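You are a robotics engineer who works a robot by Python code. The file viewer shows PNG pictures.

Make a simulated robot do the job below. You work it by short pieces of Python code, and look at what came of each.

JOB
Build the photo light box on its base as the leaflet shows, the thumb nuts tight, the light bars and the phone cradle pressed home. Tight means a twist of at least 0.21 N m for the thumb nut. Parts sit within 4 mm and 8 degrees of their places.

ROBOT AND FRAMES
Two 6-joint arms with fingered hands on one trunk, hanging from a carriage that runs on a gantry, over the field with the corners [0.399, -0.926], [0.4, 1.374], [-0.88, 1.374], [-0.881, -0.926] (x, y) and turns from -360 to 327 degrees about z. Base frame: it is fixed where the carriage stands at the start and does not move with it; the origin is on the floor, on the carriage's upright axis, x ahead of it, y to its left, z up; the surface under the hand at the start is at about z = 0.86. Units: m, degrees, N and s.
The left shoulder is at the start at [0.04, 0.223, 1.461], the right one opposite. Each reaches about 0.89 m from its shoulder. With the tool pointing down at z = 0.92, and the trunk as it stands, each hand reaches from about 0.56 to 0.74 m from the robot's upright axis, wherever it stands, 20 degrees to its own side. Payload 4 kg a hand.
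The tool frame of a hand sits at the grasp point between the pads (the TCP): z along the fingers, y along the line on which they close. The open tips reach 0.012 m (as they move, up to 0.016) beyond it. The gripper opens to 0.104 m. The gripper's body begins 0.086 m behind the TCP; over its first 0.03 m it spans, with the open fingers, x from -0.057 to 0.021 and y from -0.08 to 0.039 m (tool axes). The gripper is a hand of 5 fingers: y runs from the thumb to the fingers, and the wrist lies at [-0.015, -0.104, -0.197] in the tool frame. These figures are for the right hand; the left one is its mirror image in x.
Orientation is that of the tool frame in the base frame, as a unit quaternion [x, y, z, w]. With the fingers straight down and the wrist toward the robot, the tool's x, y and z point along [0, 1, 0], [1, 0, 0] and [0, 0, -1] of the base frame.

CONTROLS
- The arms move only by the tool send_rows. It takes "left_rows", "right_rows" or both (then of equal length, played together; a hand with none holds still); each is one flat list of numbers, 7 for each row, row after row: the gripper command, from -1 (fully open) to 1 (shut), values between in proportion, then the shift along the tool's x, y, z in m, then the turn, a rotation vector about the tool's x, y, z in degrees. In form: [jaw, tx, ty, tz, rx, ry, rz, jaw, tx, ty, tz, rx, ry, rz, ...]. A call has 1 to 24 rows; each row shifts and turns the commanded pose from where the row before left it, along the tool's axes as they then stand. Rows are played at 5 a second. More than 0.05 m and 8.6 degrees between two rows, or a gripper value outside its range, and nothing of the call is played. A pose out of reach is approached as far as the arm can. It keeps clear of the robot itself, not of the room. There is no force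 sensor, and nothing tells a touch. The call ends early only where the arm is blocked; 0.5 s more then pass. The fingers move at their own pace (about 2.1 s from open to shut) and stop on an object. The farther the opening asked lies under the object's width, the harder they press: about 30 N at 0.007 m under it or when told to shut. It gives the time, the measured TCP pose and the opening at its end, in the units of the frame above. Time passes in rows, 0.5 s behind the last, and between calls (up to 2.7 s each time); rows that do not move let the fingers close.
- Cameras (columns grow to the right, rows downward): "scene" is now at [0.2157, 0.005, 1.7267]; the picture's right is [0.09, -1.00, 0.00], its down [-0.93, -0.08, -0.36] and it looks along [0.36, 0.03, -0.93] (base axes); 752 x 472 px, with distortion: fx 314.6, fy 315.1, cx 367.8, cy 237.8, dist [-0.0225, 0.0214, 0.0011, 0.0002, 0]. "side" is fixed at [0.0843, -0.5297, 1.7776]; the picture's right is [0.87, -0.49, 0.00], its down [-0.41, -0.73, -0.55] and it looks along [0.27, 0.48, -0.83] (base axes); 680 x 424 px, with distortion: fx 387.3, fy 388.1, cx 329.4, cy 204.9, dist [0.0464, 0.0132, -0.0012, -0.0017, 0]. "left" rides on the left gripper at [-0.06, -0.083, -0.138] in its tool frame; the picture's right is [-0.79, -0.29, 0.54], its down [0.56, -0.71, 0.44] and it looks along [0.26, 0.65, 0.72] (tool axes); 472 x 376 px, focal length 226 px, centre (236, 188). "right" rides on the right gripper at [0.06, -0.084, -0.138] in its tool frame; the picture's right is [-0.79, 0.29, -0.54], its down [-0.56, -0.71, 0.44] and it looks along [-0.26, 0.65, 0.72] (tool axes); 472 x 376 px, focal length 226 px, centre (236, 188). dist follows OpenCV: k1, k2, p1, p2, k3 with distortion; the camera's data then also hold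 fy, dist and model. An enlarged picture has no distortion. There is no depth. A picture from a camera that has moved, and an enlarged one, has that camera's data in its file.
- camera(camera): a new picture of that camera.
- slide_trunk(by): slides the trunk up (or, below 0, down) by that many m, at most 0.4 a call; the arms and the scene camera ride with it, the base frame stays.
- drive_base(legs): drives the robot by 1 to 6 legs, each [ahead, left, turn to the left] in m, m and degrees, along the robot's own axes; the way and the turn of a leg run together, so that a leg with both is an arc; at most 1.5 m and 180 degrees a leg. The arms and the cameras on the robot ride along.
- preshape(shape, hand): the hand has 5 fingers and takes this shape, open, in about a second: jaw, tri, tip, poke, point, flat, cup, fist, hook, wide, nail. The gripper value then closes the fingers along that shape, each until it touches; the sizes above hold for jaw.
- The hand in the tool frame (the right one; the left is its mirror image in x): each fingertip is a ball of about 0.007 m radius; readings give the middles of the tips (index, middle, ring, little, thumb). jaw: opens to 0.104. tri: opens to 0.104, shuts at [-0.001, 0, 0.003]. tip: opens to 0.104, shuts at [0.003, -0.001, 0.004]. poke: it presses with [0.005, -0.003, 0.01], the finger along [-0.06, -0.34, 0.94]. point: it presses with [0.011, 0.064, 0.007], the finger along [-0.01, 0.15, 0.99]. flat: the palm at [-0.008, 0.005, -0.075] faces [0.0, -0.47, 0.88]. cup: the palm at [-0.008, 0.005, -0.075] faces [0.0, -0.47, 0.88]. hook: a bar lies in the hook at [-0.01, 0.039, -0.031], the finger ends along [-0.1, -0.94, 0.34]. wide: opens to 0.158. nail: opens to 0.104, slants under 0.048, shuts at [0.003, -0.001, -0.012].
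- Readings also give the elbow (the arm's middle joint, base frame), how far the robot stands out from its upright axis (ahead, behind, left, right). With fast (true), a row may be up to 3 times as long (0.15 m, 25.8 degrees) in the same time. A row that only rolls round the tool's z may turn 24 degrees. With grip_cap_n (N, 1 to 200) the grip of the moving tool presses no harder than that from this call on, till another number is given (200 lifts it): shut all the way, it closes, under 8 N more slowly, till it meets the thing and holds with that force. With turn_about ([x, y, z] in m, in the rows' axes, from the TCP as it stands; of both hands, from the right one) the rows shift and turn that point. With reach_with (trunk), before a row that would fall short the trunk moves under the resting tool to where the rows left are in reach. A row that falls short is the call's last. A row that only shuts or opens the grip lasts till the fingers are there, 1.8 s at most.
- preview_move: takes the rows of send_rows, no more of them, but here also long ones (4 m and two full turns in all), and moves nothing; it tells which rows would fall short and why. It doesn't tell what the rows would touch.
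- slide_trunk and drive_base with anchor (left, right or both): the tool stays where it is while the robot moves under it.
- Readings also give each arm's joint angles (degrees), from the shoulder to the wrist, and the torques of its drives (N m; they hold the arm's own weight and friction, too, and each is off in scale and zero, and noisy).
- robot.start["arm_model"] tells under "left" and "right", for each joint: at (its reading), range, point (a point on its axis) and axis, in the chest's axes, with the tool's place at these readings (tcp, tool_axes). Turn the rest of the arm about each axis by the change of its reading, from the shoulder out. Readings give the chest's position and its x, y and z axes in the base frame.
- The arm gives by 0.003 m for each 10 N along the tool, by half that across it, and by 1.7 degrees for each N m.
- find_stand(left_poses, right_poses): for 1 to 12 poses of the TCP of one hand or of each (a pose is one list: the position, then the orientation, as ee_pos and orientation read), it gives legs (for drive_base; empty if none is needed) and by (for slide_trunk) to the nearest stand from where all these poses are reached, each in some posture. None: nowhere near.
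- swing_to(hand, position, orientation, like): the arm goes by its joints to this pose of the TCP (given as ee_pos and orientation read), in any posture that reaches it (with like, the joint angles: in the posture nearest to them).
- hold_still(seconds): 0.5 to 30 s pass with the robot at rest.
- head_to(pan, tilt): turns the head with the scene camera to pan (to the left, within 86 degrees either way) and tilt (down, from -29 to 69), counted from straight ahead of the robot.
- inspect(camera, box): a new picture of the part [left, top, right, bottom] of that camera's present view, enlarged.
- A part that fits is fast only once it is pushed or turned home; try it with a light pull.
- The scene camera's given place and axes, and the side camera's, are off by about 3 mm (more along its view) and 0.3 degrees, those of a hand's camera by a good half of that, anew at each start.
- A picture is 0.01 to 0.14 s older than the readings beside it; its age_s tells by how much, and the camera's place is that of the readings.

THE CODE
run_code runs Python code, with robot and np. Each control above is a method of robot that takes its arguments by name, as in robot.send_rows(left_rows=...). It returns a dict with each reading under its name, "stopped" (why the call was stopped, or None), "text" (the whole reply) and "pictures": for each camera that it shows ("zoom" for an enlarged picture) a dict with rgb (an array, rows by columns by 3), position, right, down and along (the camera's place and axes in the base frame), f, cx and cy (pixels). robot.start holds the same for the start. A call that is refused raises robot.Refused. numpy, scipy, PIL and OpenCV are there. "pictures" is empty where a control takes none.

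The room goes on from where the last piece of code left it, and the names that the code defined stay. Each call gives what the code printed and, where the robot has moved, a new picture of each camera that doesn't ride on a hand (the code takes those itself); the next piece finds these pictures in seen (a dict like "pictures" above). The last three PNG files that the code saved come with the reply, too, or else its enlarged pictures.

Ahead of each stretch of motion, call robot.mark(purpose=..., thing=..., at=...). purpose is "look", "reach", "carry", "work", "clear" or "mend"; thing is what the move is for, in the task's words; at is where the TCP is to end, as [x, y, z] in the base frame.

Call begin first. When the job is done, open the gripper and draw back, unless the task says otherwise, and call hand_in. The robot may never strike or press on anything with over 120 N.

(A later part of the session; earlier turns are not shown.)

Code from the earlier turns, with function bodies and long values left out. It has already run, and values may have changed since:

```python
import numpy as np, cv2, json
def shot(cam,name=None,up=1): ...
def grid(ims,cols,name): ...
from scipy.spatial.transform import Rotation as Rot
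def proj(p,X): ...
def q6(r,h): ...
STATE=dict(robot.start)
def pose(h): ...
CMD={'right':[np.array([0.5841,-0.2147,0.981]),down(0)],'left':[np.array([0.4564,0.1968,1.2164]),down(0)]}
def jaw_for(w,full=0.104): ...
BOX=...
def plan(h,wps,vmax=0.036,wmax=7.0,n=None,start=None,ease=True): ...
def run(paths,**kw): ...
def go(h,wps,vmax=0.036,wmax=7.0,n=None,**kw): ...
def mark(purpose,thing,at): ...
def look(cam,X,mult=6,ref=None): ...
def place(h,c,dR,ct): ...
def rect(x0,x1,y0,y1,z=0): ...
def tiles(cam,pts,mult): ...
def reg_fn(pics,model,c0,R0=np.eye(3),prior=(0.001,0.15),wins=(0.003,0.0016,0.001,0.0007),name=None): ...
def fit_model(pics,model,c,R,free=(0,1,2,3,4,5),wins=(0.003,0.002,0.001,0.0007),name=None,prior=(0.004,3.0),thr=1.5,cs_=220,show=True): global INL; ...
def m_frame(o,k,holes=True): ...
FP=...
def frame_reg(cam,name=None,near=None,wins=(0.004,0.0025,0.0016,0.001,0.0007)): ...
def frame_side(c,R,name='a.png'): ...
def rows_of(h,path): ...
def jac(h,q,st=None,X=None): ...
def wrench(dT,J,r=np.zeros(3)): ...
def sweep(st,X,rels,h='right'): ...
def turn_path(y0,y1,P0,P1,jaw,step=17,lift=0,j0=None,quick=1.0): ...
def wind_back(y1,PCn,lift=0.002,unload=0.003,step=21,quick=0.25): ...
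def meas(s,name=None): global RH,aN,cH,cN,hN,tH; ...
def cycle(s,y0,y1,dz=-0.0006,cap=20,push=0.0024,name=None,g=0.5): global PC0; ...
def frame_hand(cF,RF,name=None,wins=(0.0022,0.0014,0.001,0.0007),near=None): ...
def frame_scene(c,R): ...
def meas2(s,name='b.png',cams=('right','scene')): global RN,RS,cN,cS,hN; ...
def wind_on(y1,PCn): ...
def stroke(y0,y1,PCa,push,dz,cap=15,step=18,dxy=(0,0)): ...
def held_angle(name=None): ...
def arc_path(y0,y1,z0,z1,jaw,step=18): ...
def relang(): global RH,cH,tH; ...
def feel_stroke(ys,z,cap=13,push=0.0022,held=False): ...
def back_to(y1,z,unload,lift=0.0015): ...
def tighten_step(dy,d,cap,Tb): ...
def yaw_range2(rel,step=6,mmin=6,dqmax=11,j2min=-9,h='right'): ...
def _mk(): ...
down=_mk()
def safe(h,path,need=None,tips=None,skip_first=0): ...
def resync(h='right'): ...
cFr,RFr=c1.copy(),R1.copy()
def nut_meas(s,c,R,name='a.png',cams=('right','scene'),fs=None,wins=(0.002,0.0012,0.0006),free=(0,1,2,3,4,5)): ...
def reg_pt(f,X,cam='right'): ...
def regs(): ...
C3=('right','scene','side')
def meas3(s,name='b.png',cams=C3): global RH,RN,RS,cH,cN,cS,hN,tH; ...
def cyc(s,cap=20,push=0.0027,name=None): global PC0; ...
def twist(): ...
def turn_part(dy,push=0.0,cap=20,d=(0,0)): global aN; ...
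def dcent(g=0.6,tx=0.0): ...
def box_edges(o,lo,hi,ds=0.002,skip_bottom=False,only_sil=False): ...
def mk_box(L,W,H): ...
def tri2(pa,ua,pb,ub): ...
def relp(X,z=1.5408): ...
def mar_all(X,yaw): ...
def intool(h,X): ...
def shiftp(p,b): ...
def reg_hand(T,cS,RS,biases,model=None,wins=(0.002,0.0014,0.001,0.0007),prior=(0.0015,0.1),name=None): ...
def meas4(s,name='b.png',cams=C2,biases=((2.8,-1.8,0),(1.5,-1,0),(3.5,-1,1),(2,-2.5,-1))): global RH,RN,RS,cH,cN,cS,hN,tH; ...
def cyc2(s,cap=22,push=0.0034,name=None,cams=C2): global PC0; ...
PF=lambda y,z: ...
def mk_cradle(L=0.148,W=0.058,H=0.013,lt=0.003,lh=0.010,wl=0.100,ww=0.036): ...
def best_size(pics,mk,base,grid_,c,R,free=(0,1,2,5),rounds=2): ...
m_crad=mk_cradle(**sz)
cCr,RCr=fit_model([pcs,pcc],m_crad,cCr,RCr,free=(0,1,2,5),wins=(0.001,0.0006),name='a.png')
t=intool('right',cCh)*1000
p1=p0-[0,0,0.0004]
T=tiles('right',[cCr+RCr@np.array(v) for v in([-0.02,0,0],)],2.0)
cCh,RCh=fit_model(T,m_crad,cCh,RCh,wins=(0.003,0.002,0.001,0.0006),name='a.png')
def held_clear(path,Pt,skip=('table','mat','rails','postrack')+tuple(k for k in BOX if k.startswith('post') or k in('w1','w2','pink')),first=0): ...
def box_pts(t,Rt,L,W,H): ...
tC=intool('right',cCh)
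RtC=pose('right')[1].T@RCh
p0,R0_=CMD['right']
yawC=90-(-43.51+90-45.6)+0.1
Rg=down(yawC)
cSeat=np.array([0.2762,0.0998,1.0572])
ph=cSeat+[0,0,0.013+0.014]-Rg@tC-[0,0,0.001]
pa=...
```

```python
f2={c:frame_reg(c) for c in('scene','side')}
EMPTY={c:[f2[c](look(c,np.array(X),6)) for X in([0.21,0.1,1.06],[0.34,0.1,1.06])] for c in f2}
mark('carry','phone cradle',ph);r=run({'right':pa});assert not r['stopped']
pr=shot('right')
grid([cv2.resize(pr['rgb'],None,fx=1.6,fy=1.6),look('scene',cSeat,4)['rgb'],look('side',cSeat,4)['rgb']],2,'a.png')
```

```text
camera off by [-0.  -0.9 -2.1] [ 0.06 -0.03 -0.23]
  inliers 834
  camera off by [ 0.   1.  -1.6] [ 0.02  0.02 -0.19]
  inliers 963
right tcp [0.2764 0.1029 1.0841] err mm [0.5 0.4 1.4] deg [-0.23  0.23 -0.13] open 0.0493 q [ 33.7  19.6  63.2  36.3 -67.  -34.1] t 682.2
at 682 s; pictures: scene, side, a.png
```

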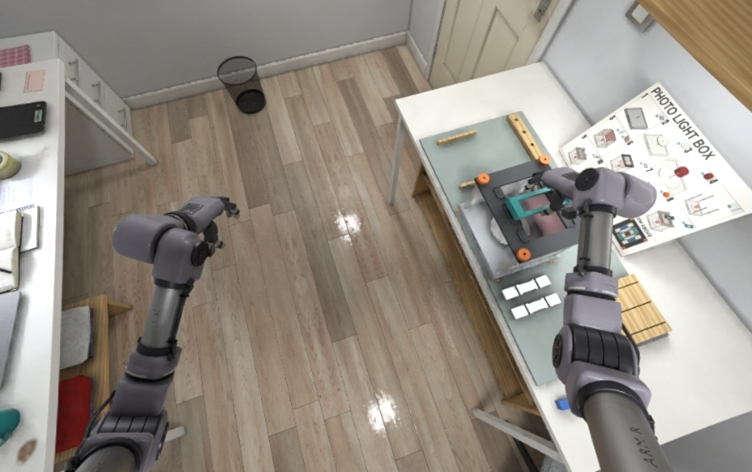

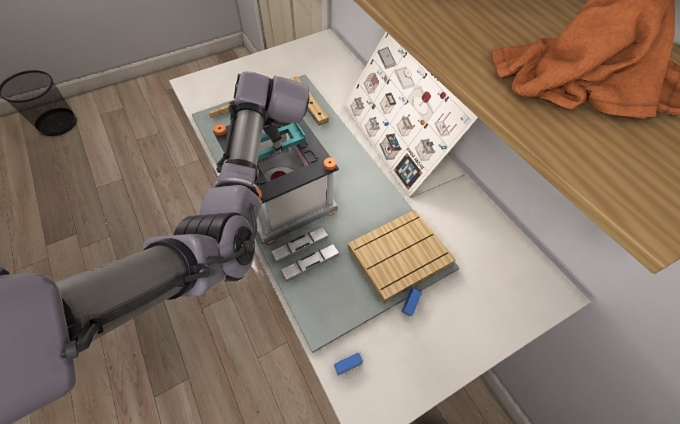

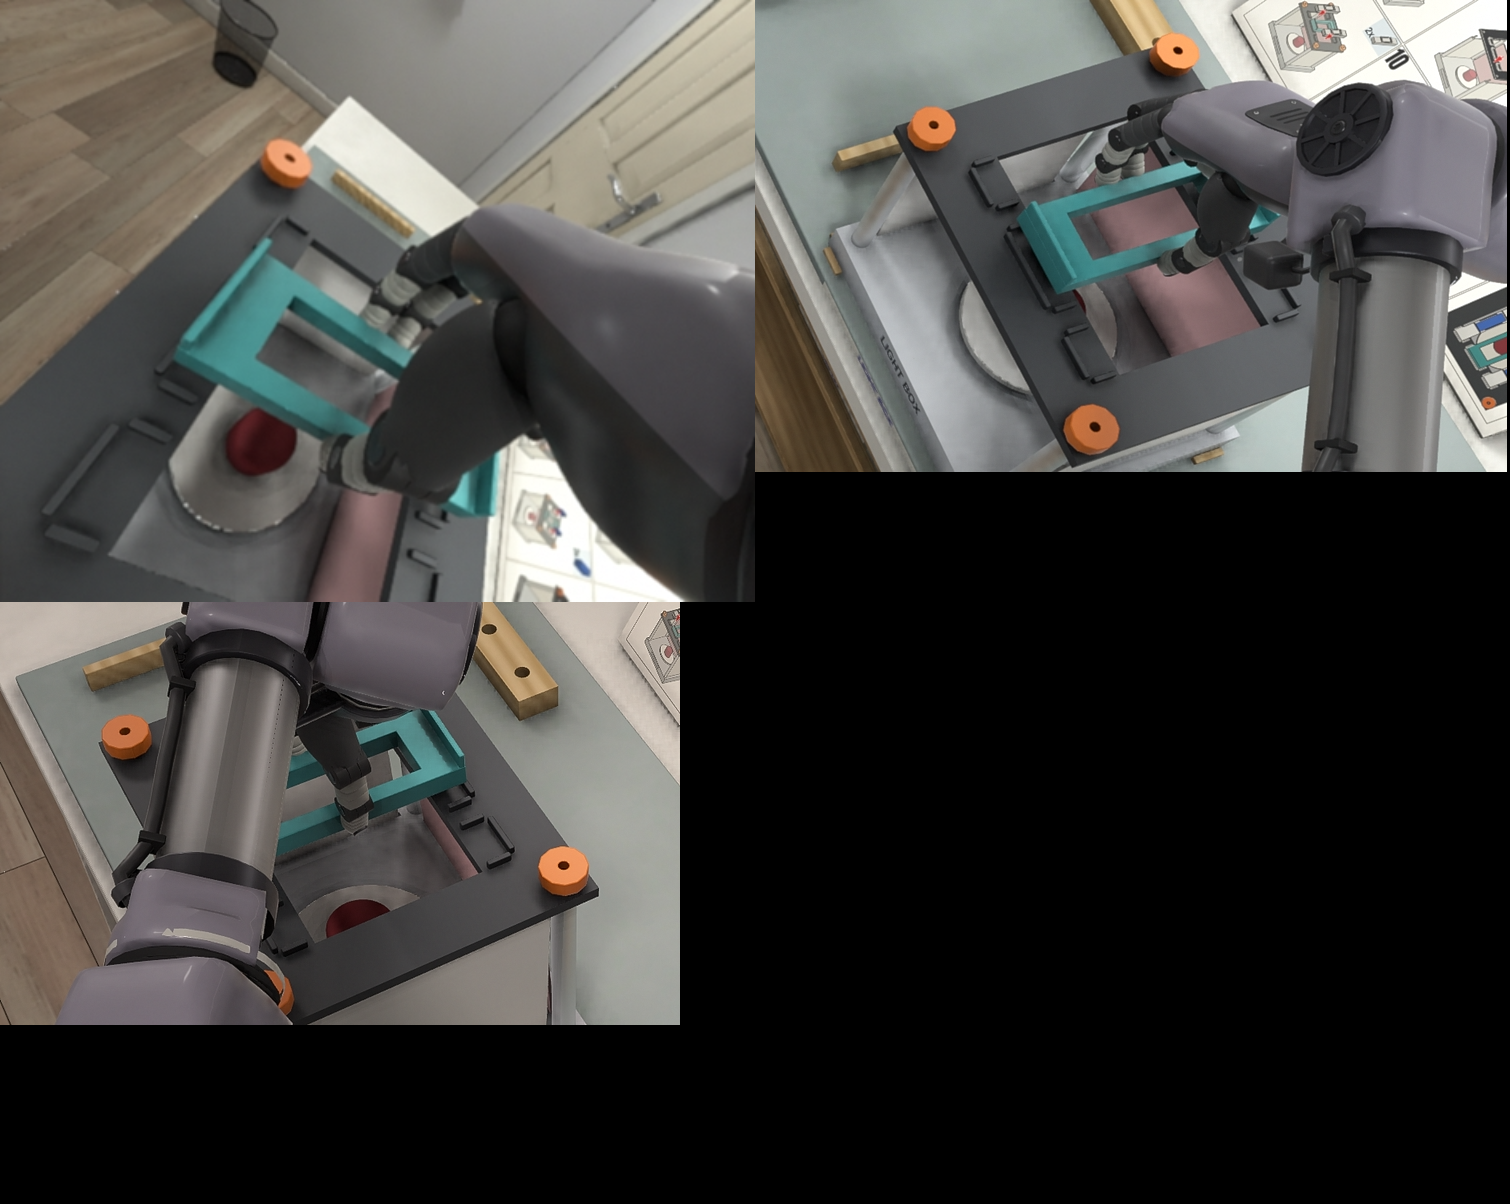

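```python
def ridge_boxes(g=0.0015,w=0.003,h=0.005,Wc=0.058,Wb=0.030,L=0.150,b=0.066):
    B=[]
    for yc,W in((0,Wc),(b,Wb),(-b,Wb)):
        for sx in(1,-1):
            x0,x1=sorted([sx*(L/2+g),sx*(L/2+g+w)]);B.append(([x0,yc-W/2,0],[x1,yc+W/2,h]))
            for sy in(1,-1):
                x0,x1=sorted([sx*(L/2-0.015),sx*L/2]);y0,y1=sorted([yc+sy*(W/2+g),yc+sy*(W/2+g+w)]);B.append(([x0,y0,0],[x1,y1,h]))
    return B
ims=[]
for c in EMPTY:
    for p in EMPTY[c]:
        z=2.4;im=cv2.resize(np.clip((p['rgb'].astype(float)-10)*2.0,0,255).astype(np.uint8),None,fx=z,fy=z,interpolation=cv2.INTER_CUBIC)
        for lo,hi in ridge_boxes():
            V=cFr+np.array(rect(lo[0],hi[0],lo[1],hi[1],hi[2]))@RFr.T
            cv2.polylines(im,[np.round(proj(p,V)*z*16).astype(np.int32)],True,(255,0,0),1,cv2.LINE_AA,4)
        H_,W_=im.shape[:2];ims.append(im[H_//2-420:H_//2+420,W_//2-400:W_//2+400])
grid(ims,2,'b.png')
def part_meas(model,c,R,tgt,H,name='a.png',cams=C3,off=((-0.035,0,0),(0.035,0,0)),biases=((0,0,0),(1.5,-2.5,0),(0,-3,-1.5),(2,0,0)),wins=(0.003,0.002,0.001,0.0006),free=(0,1,2,3,4,5)):
    global FS
    pics=[];FS={}
    for cam in cams:
        T=tiles(cam,FP,2.5 if cam=='right' else 6)
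        f=reg_hand(T,cFr,RFr,biases,wins=(0.003,0.002,0.001,0.0007)) if cam=='right' else reg_fn(T,lambda o,k:m_frame(o,k,False),cFr,RFr,wins=(0.004,0.0025,0.0016,0.001,0.0007),prior=(0.0015,0.03))
        FS[cam]=f;pics+=[f(p) for p in tiles(cam,[c+R@np.array(o) for o in off],2.2 if cam=='right' else 6)]
    c,R=fit_model(pics,model,c,R,wins=wins,prior=(0.003,2),name=name,free=free)
    b=RFr.T@(c-R[:,2]*H-cFr)-tgt;print('bottom - seat mm',(b*1000).round(2),'rot deg',np.degrees(Rot.from_matrix(RFr.T@R).as_rotvec()).round(2));return c,R
pt,Rt=pose('right')
cP,RP=part_meas(m_crad,pt+Rt@tC,Rt@RtC,[0,0,0],0.013)
```

```text
hand camera off by [ 1.1 -1.3 -1.3] [ 0.03  0.05 -0.2 ] inl 179
  camera off by [-0.2 -0.9 -2. ] [ 0.06  0.01 -0.21]
  camera off by [ 0.   0.9 -1.5] [ 0.06  0.04 -0.16]
fit [0.2765 0.1019 1.0854] rot [-0.33 -0.2  -1.03] ['140/283', '97/283', '172/312', '158/312']
bottom - seat mm [ 0.13  1.9  15.23] rot deg [-0.33 -0.2  -0.92]
at 682 s; pictures: b.png, a.png
```

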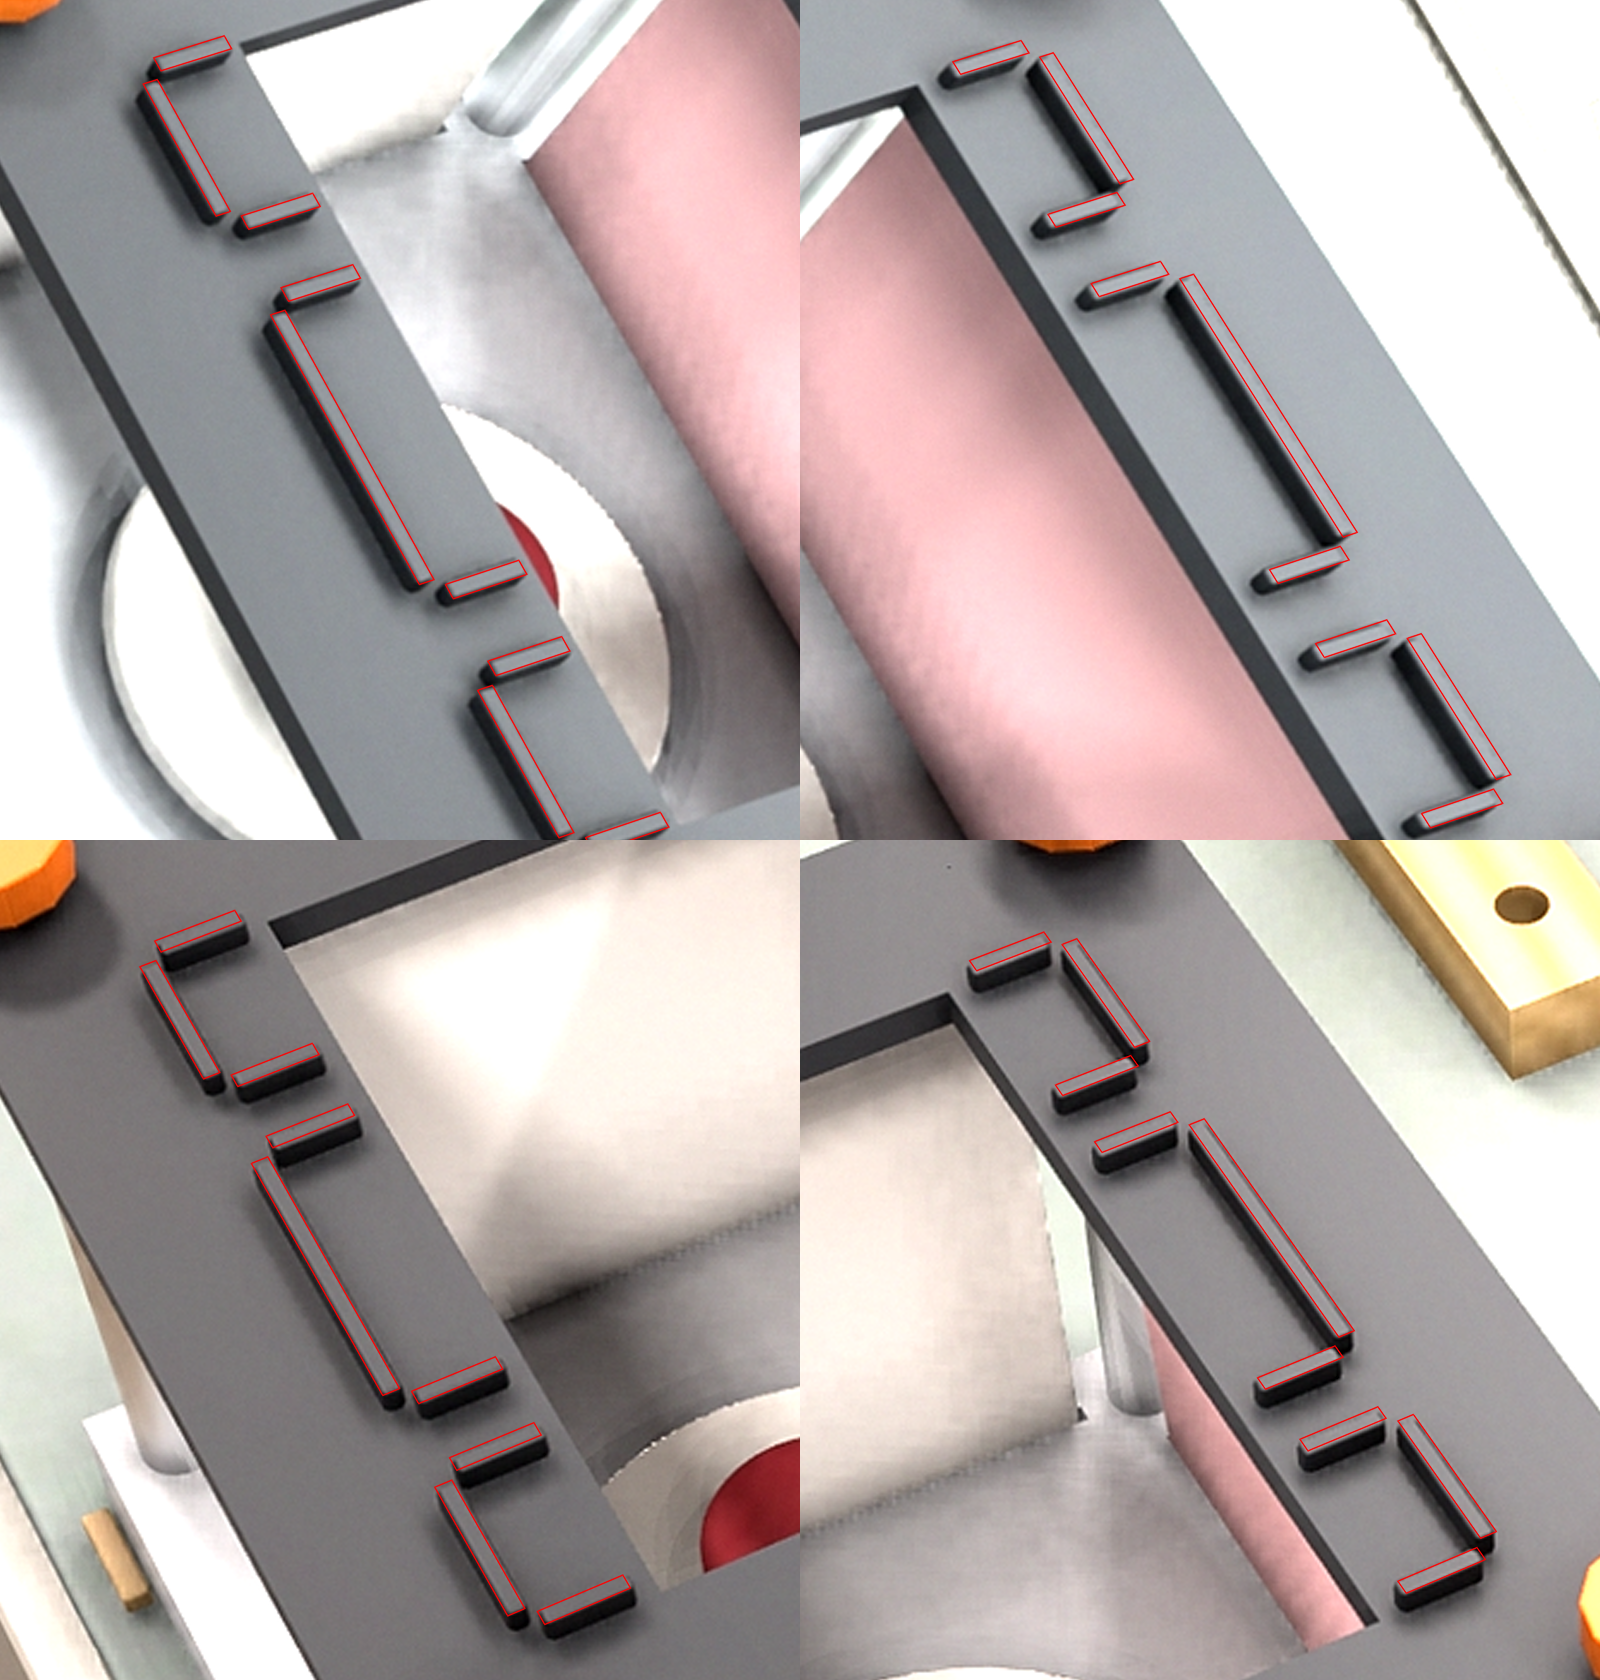

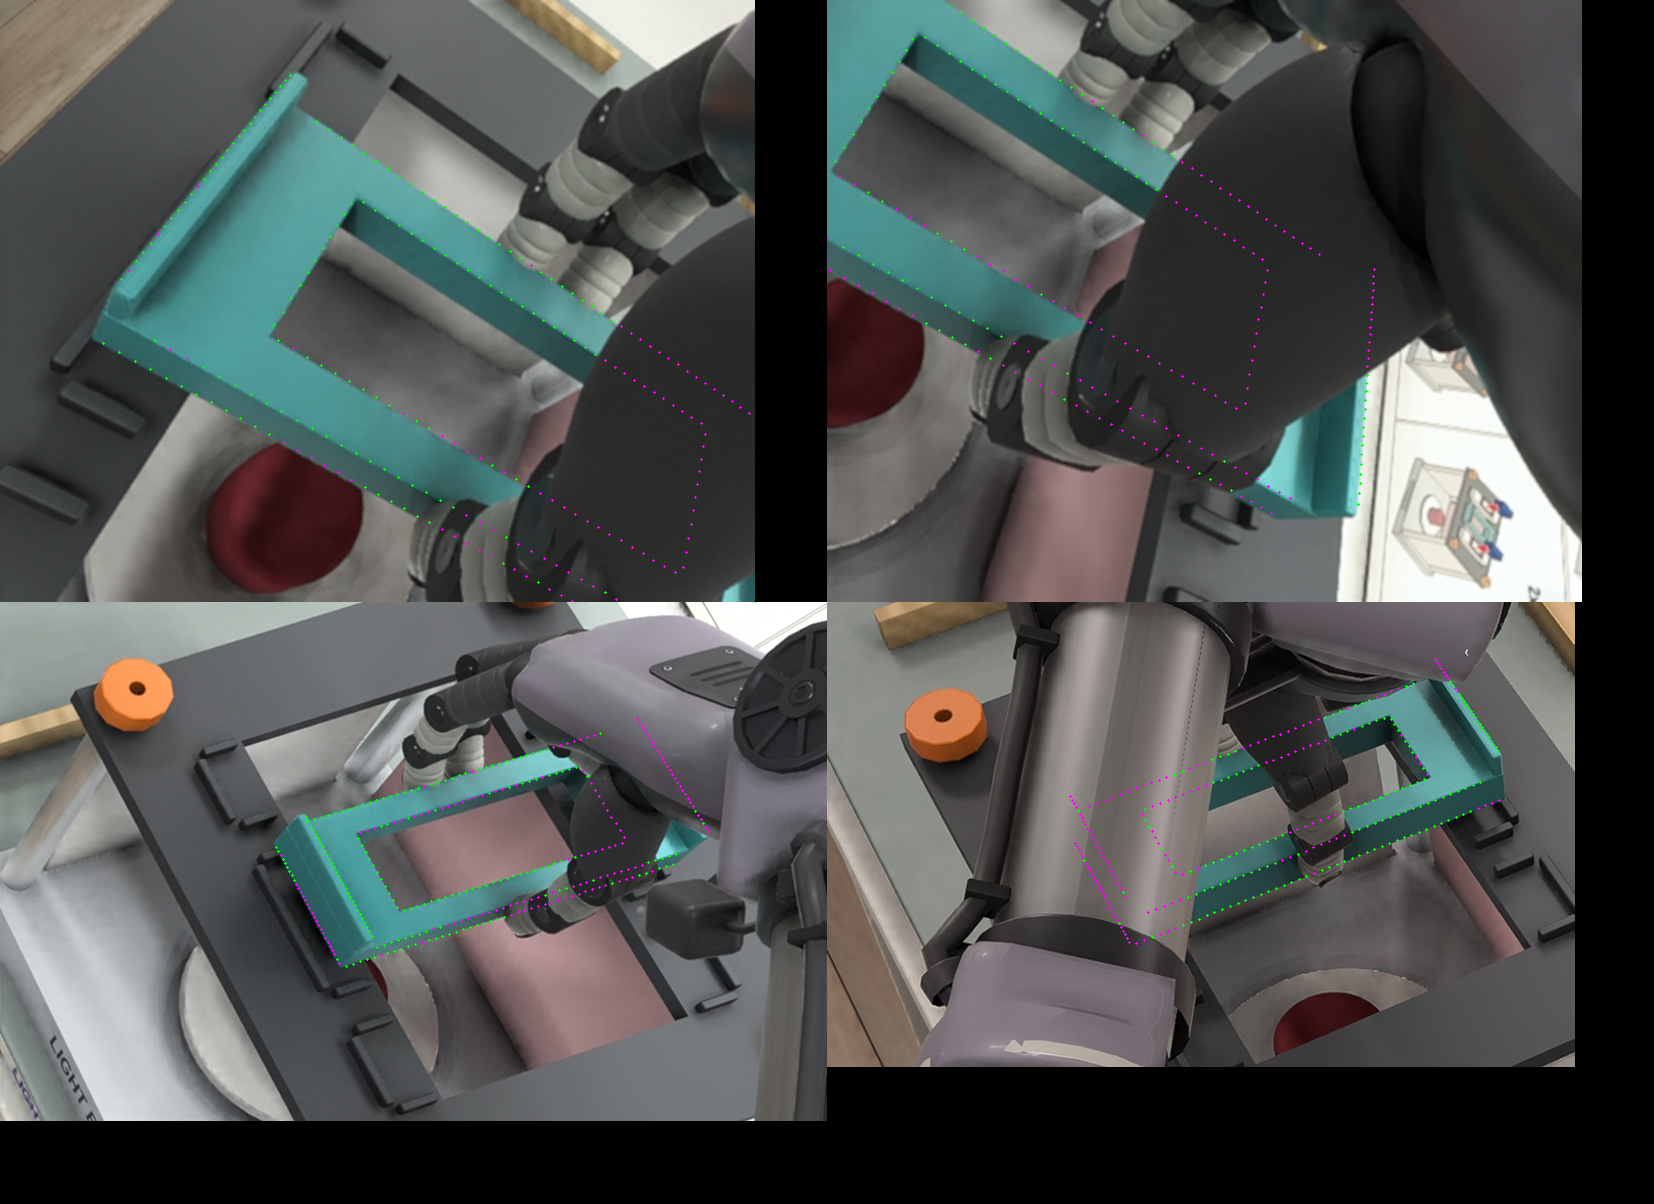

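```python
def to_seat(c,R,tgt,H,z,n=3,lev=1.0,**kw):
    b=c-R[:,2]*H;dR=Rot.from_rotvec(Rot.from_matrix(RFr@R.T).as_rotvec()*[lev,lev,1]).as_matrix();tg=cFr+RFr@np.array(tgt,float)+[0,0,z/1000]
    w=place('right',b,dR,tg);r=go('right',[w],n=n,**kw);return tg+dR@(c-b),dR@R
mark('carry','phone cradle',CMD['right'][0]-[0,0.002,0.015]);cE,RE=to_seat(cP,RP,[-0.0003,0,0],0.013,6.5)
cP,RP=part_meas(m_crad,cE,RE,[0,0,0],0.013);T0=np.array(STATE['right_joint torques']);print(T0)
```

```text
right tcp [0.2761 0.1006 1.0746] err mm [0.6 0.1 0.7] deg [-0.45  0.03 -0.12] open 0.0493 q [ 33.6  19.6  61.8  37.2 -65.9 -36. ] t 683.2
  hand camera off by [ 1.  -3.5 -0.4] [ 0.02  0.05 -0.12] inl 176
  camera off by [ 0. -1. -2.] [ 0.07 -0.01 -0.21]
  camera off by [-0.   0.9 -1.5] [ 0.06  0.04 -0.16]
fit [0.2765 0.1002 1.0758] rot [-0.41 -0.38 -0.31] ['122/283', '193/312', '165/312']
bottom - seat mm [0.14 0.17 5.63] rot deg [-0.41 -0.38 -0.19]
[16.05  6.39 -0.45  8.32 -0.28  0.62  0.03]
at 683 s; pictures: scene, side, a.png
```

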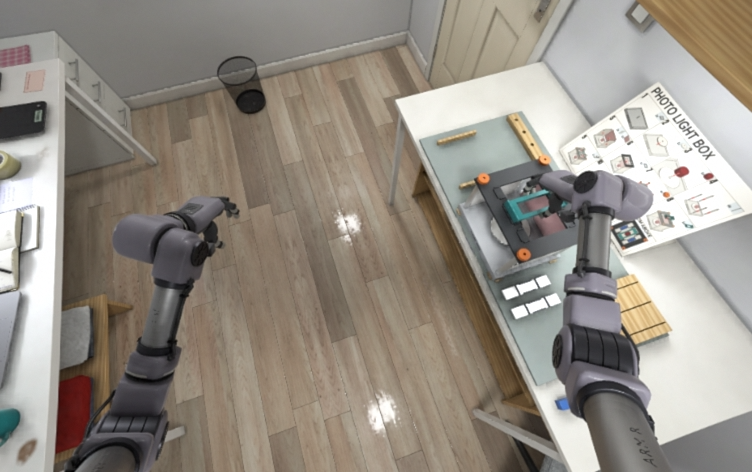

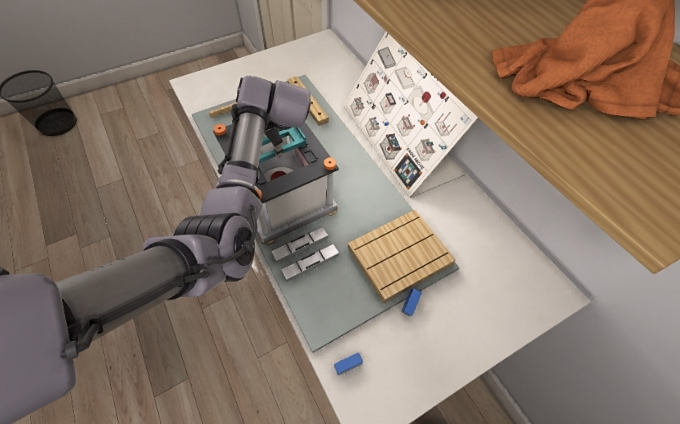

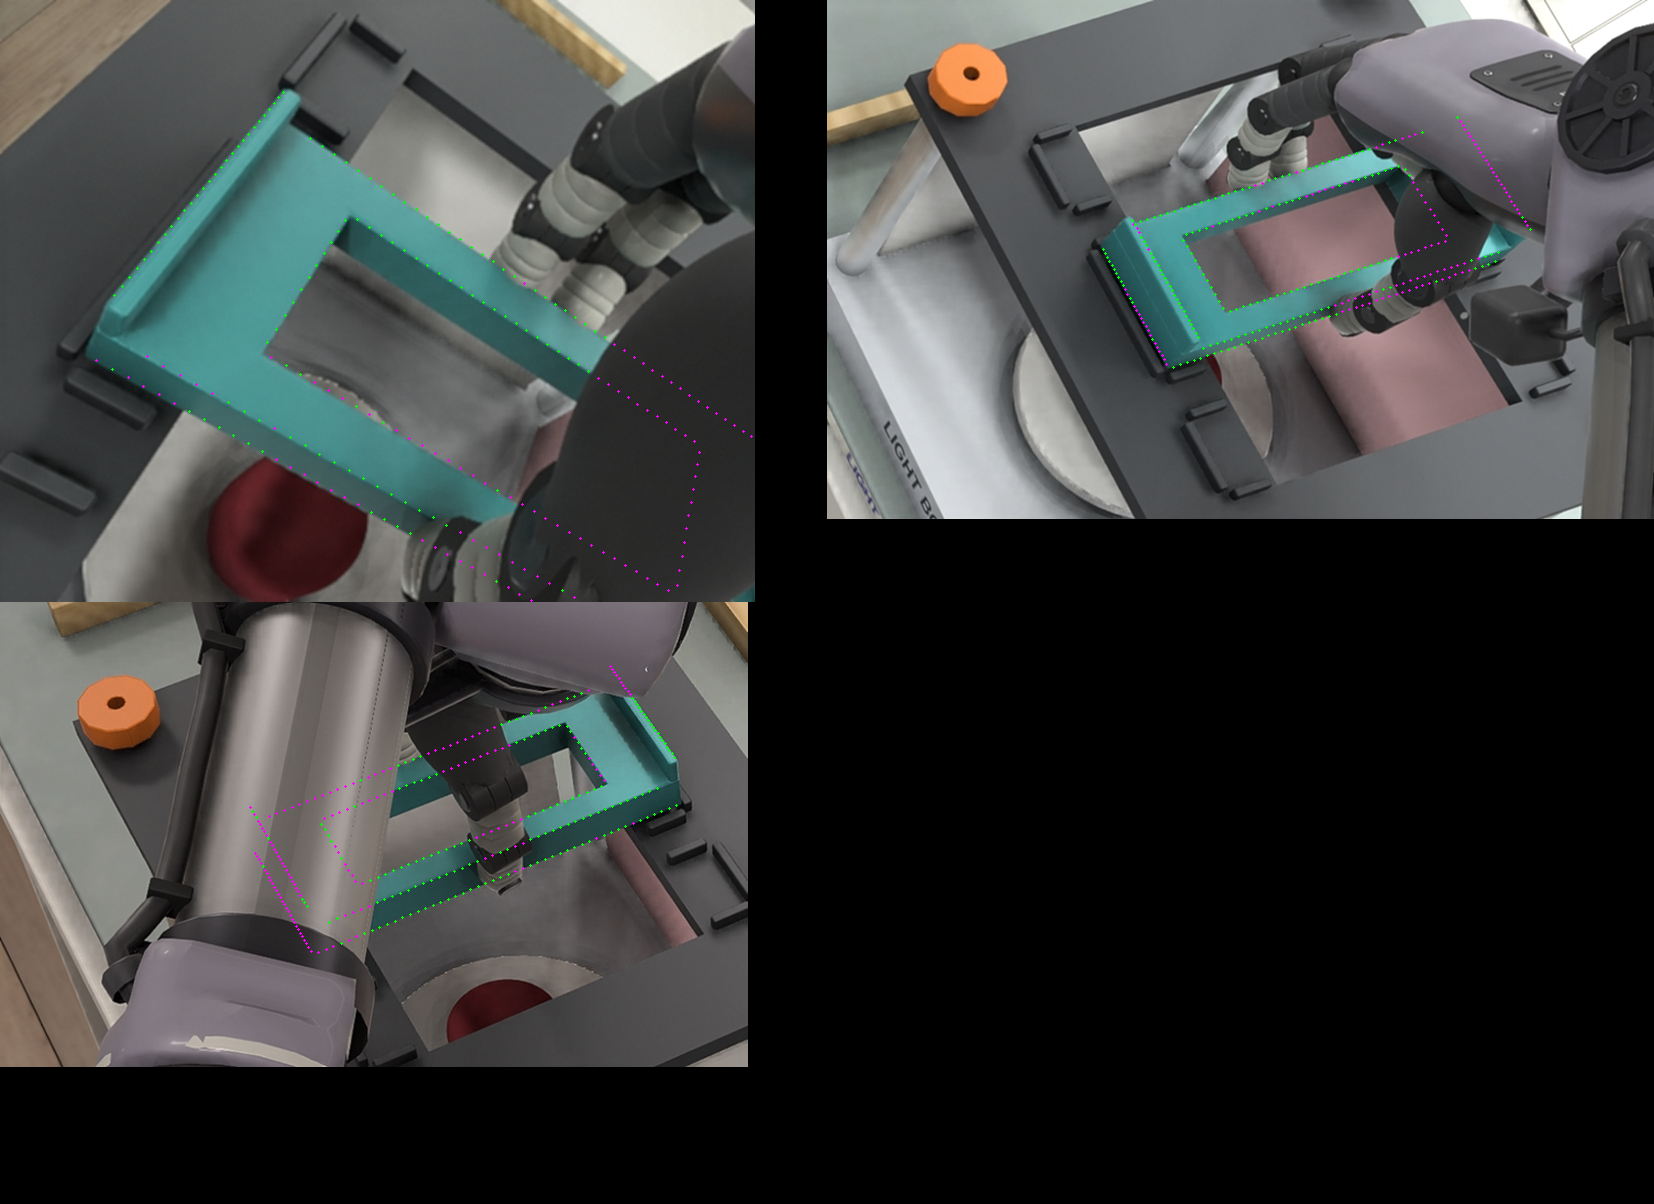

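```python
def force(T0):
    J,_=jac('right',q6(STATE,'right'));return wrench(np.array(STATE['right_joint torques'])-T0,J)
mark('carry','phone cradle',CMD['right'][0]-[0,0,0.0066]);cE,RE=to_seat(cP,RP,[-0.0002,0,0],0.013,-1.0,n=4,lev=0.7)
cE[2]+=0.0015
cP,RP=part_meas(m_crad,cE,RE,[0,0,0],0.013);print(STATE['right_joint torques']);force(T0)
```

```text
right tcp [0.2751 0.1004 1.0696] err mm [-0.1  0.1  2.3] deg [-0.16 -0.24  0.02] open 0.046 q [ 33.6  19.7  60.7  38.4 -65.1 -37.2] t 684.3
  hand camera off by [ 1.2 -1.7 -0.5] [ 0.09  0.01 -0.2 ] inl 193
  camera off by [-0.1 -0.9 -1.9] [ 0.07 -0.   -0.22]
  camera off by [ 0.   1.  -1.6] [ 0.07  0.03 -0.17]
fit [0.2762 0.1006 1.0697] rot [ 0.79 -2.05 -0.29] ['119/283', '94/283', '177/312', '72/312']
bottom - seat mm [ 0.23  0.87 -0.5 ] rot deg [ 0.79 -2.05 -0.17]
[15.56, 6.01, -0.15, 6.51, -0.45, 0.74, -0.08]
force [ 1.6  1.6 -4. ] twist 0.047 +- 0.076
at 684 s; pictures: scene, side, a.png
```

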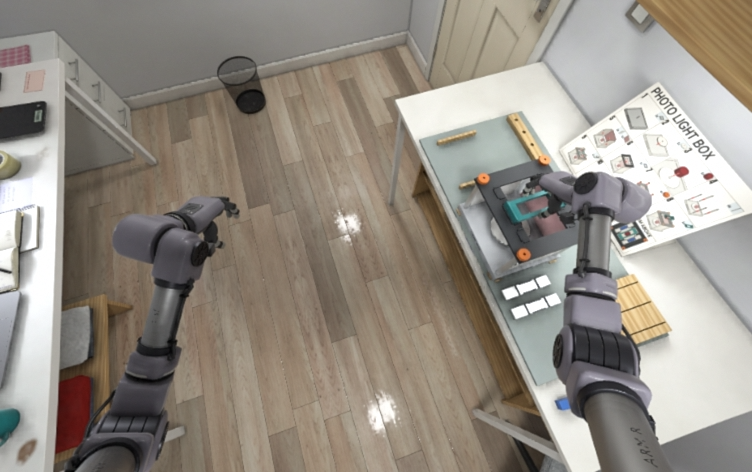

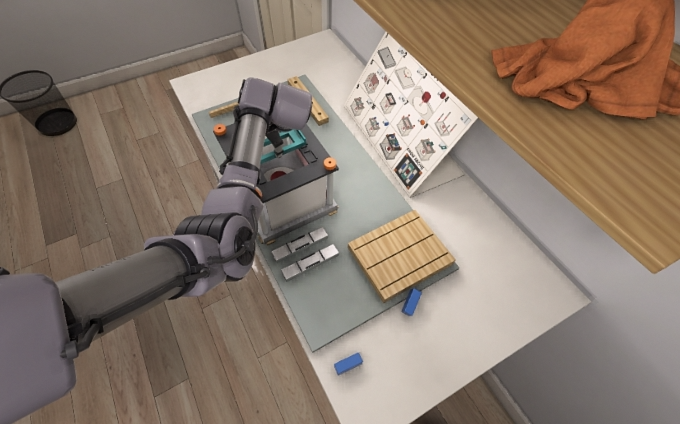

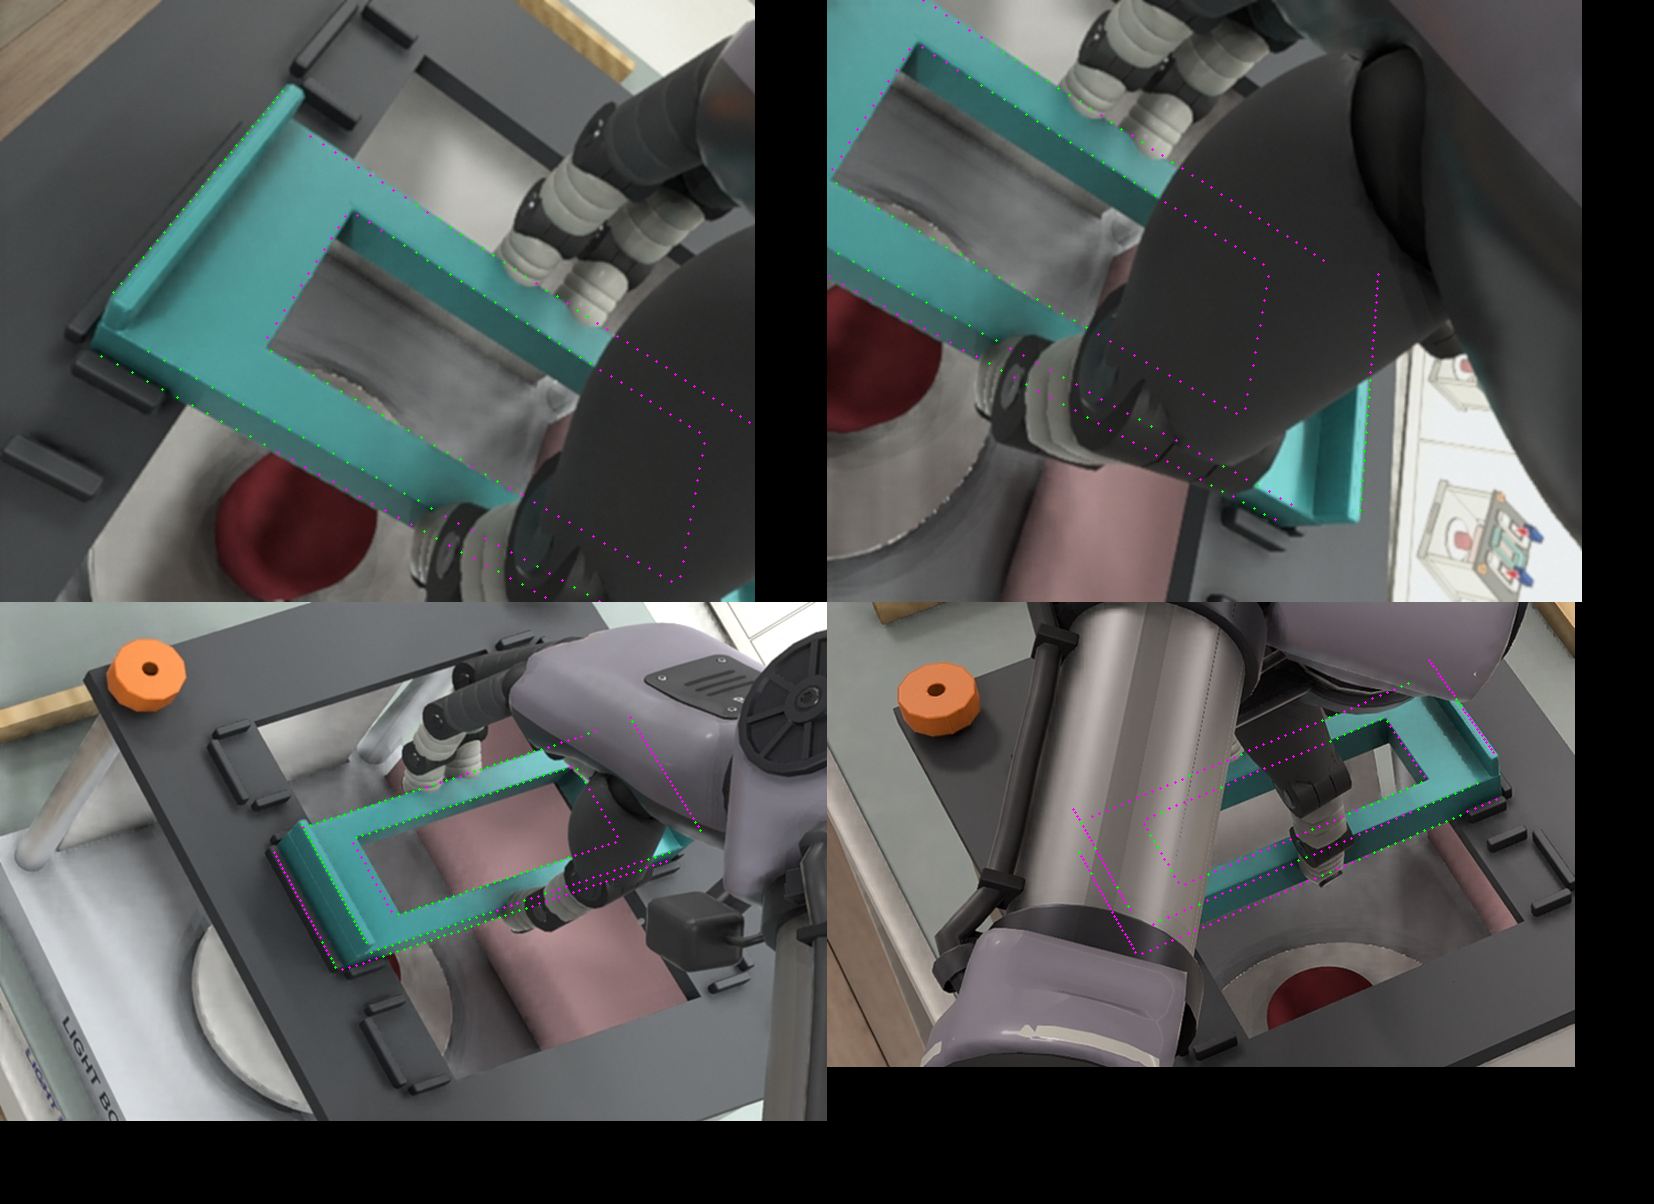

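```python
print(STATE['right_fingertips'])
def pics_at(c,R,off,cams=C3):
    out=[]
    for cam in cams:out+=[FS[cam](p) for p in tiles(cam,[c+R@np.array(o) for o in off],2.2 if cam=='right' else 6)]
    return out
PP=pics_at(cP,RP,((-0.035,0,0),(0.035,0,0)))
rs=[]
for z in(0,1.5,3,4.5):
    for ty in(-2,-1,0,1,2):
        c,R=fit_model(PP,m_crad,cFr+[0,0,0.013+z/1000],Rot.from_rotvec(np.radians([0,ty,0])).as_matrix()@RFr,wins=(0.0015,0.001,0.0006),prior=(0.003,2),show=False);rs.append((INL,c,R))
rs.sort(key=lambda r:-r[0])
for n,c,R in rs[:6]:print(n,((c-R[:,2]*0.013-cFr)*1000).round(2),np.degrees(Rot.from_matrix(RFr.T@R).as_rotvec()).round(2))
cP,RP=fit_model(PP,m_crad,rs[0][1],rs[0][2],wins=(0.0006,),name='a.png')
grid([cv2.resize(look('right',cFr+[-0.07,-0.03,0.005],6)['rgb'],None,fx=1.5,fy=1.5),cv2.resize(look('right',cFr+[0.0,0.03,0.008],6)['rgb'],None,fx=1.5,fy=1.5),cv2.resize(look('side',cFr+[0.06,-0.03,0.005],6)['rgb'][110:310,220:460],None,fx=3,fy=3,interpolation=cv2.INTER_CUBIC),cv2.resize(look('scene',cFr+[-0.06,-0.0,0.005],6)['rgb'][130:330,260:500],None,fx=3,fy=3,interpolation=cv2.INTER_CUBIC)],2,'b.png')
```

```text
[[0.0078, 0.033, 0.004], [-0.0095, 0.0322, 0.0045], [-0.0266, -0.0039, -0.0648], [-0.0428, -0.0064, -0.0692], [0.0003, -0.0313, 0.0029]]
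562 [ 0.17 -0.07  1.01] [-0.37 -0.04  0.51]
548 [ 0.17 -0.07  0.99] [-0.41 -0.03  0.5 ]
546 [ 0.17 -0.06  0.97] [-0.38 -0.06  0.51]
545 [ 0.18 -0.03  0.94] [-0.45 -0.01  0.46]
543 [ 0.16 -0.1   0.98] [-0.48 -0.01  0.44]
540 [ 0.16 -0.1   0.99] [-0.45 -0.03  0.44]
fit [0.2766 0.1    1.0712] rot [-0.39 -0.02  0.39] ['133/283', '103/283', '159/312', '142/312']
at 684 s; pictures: a.png, b.png
```

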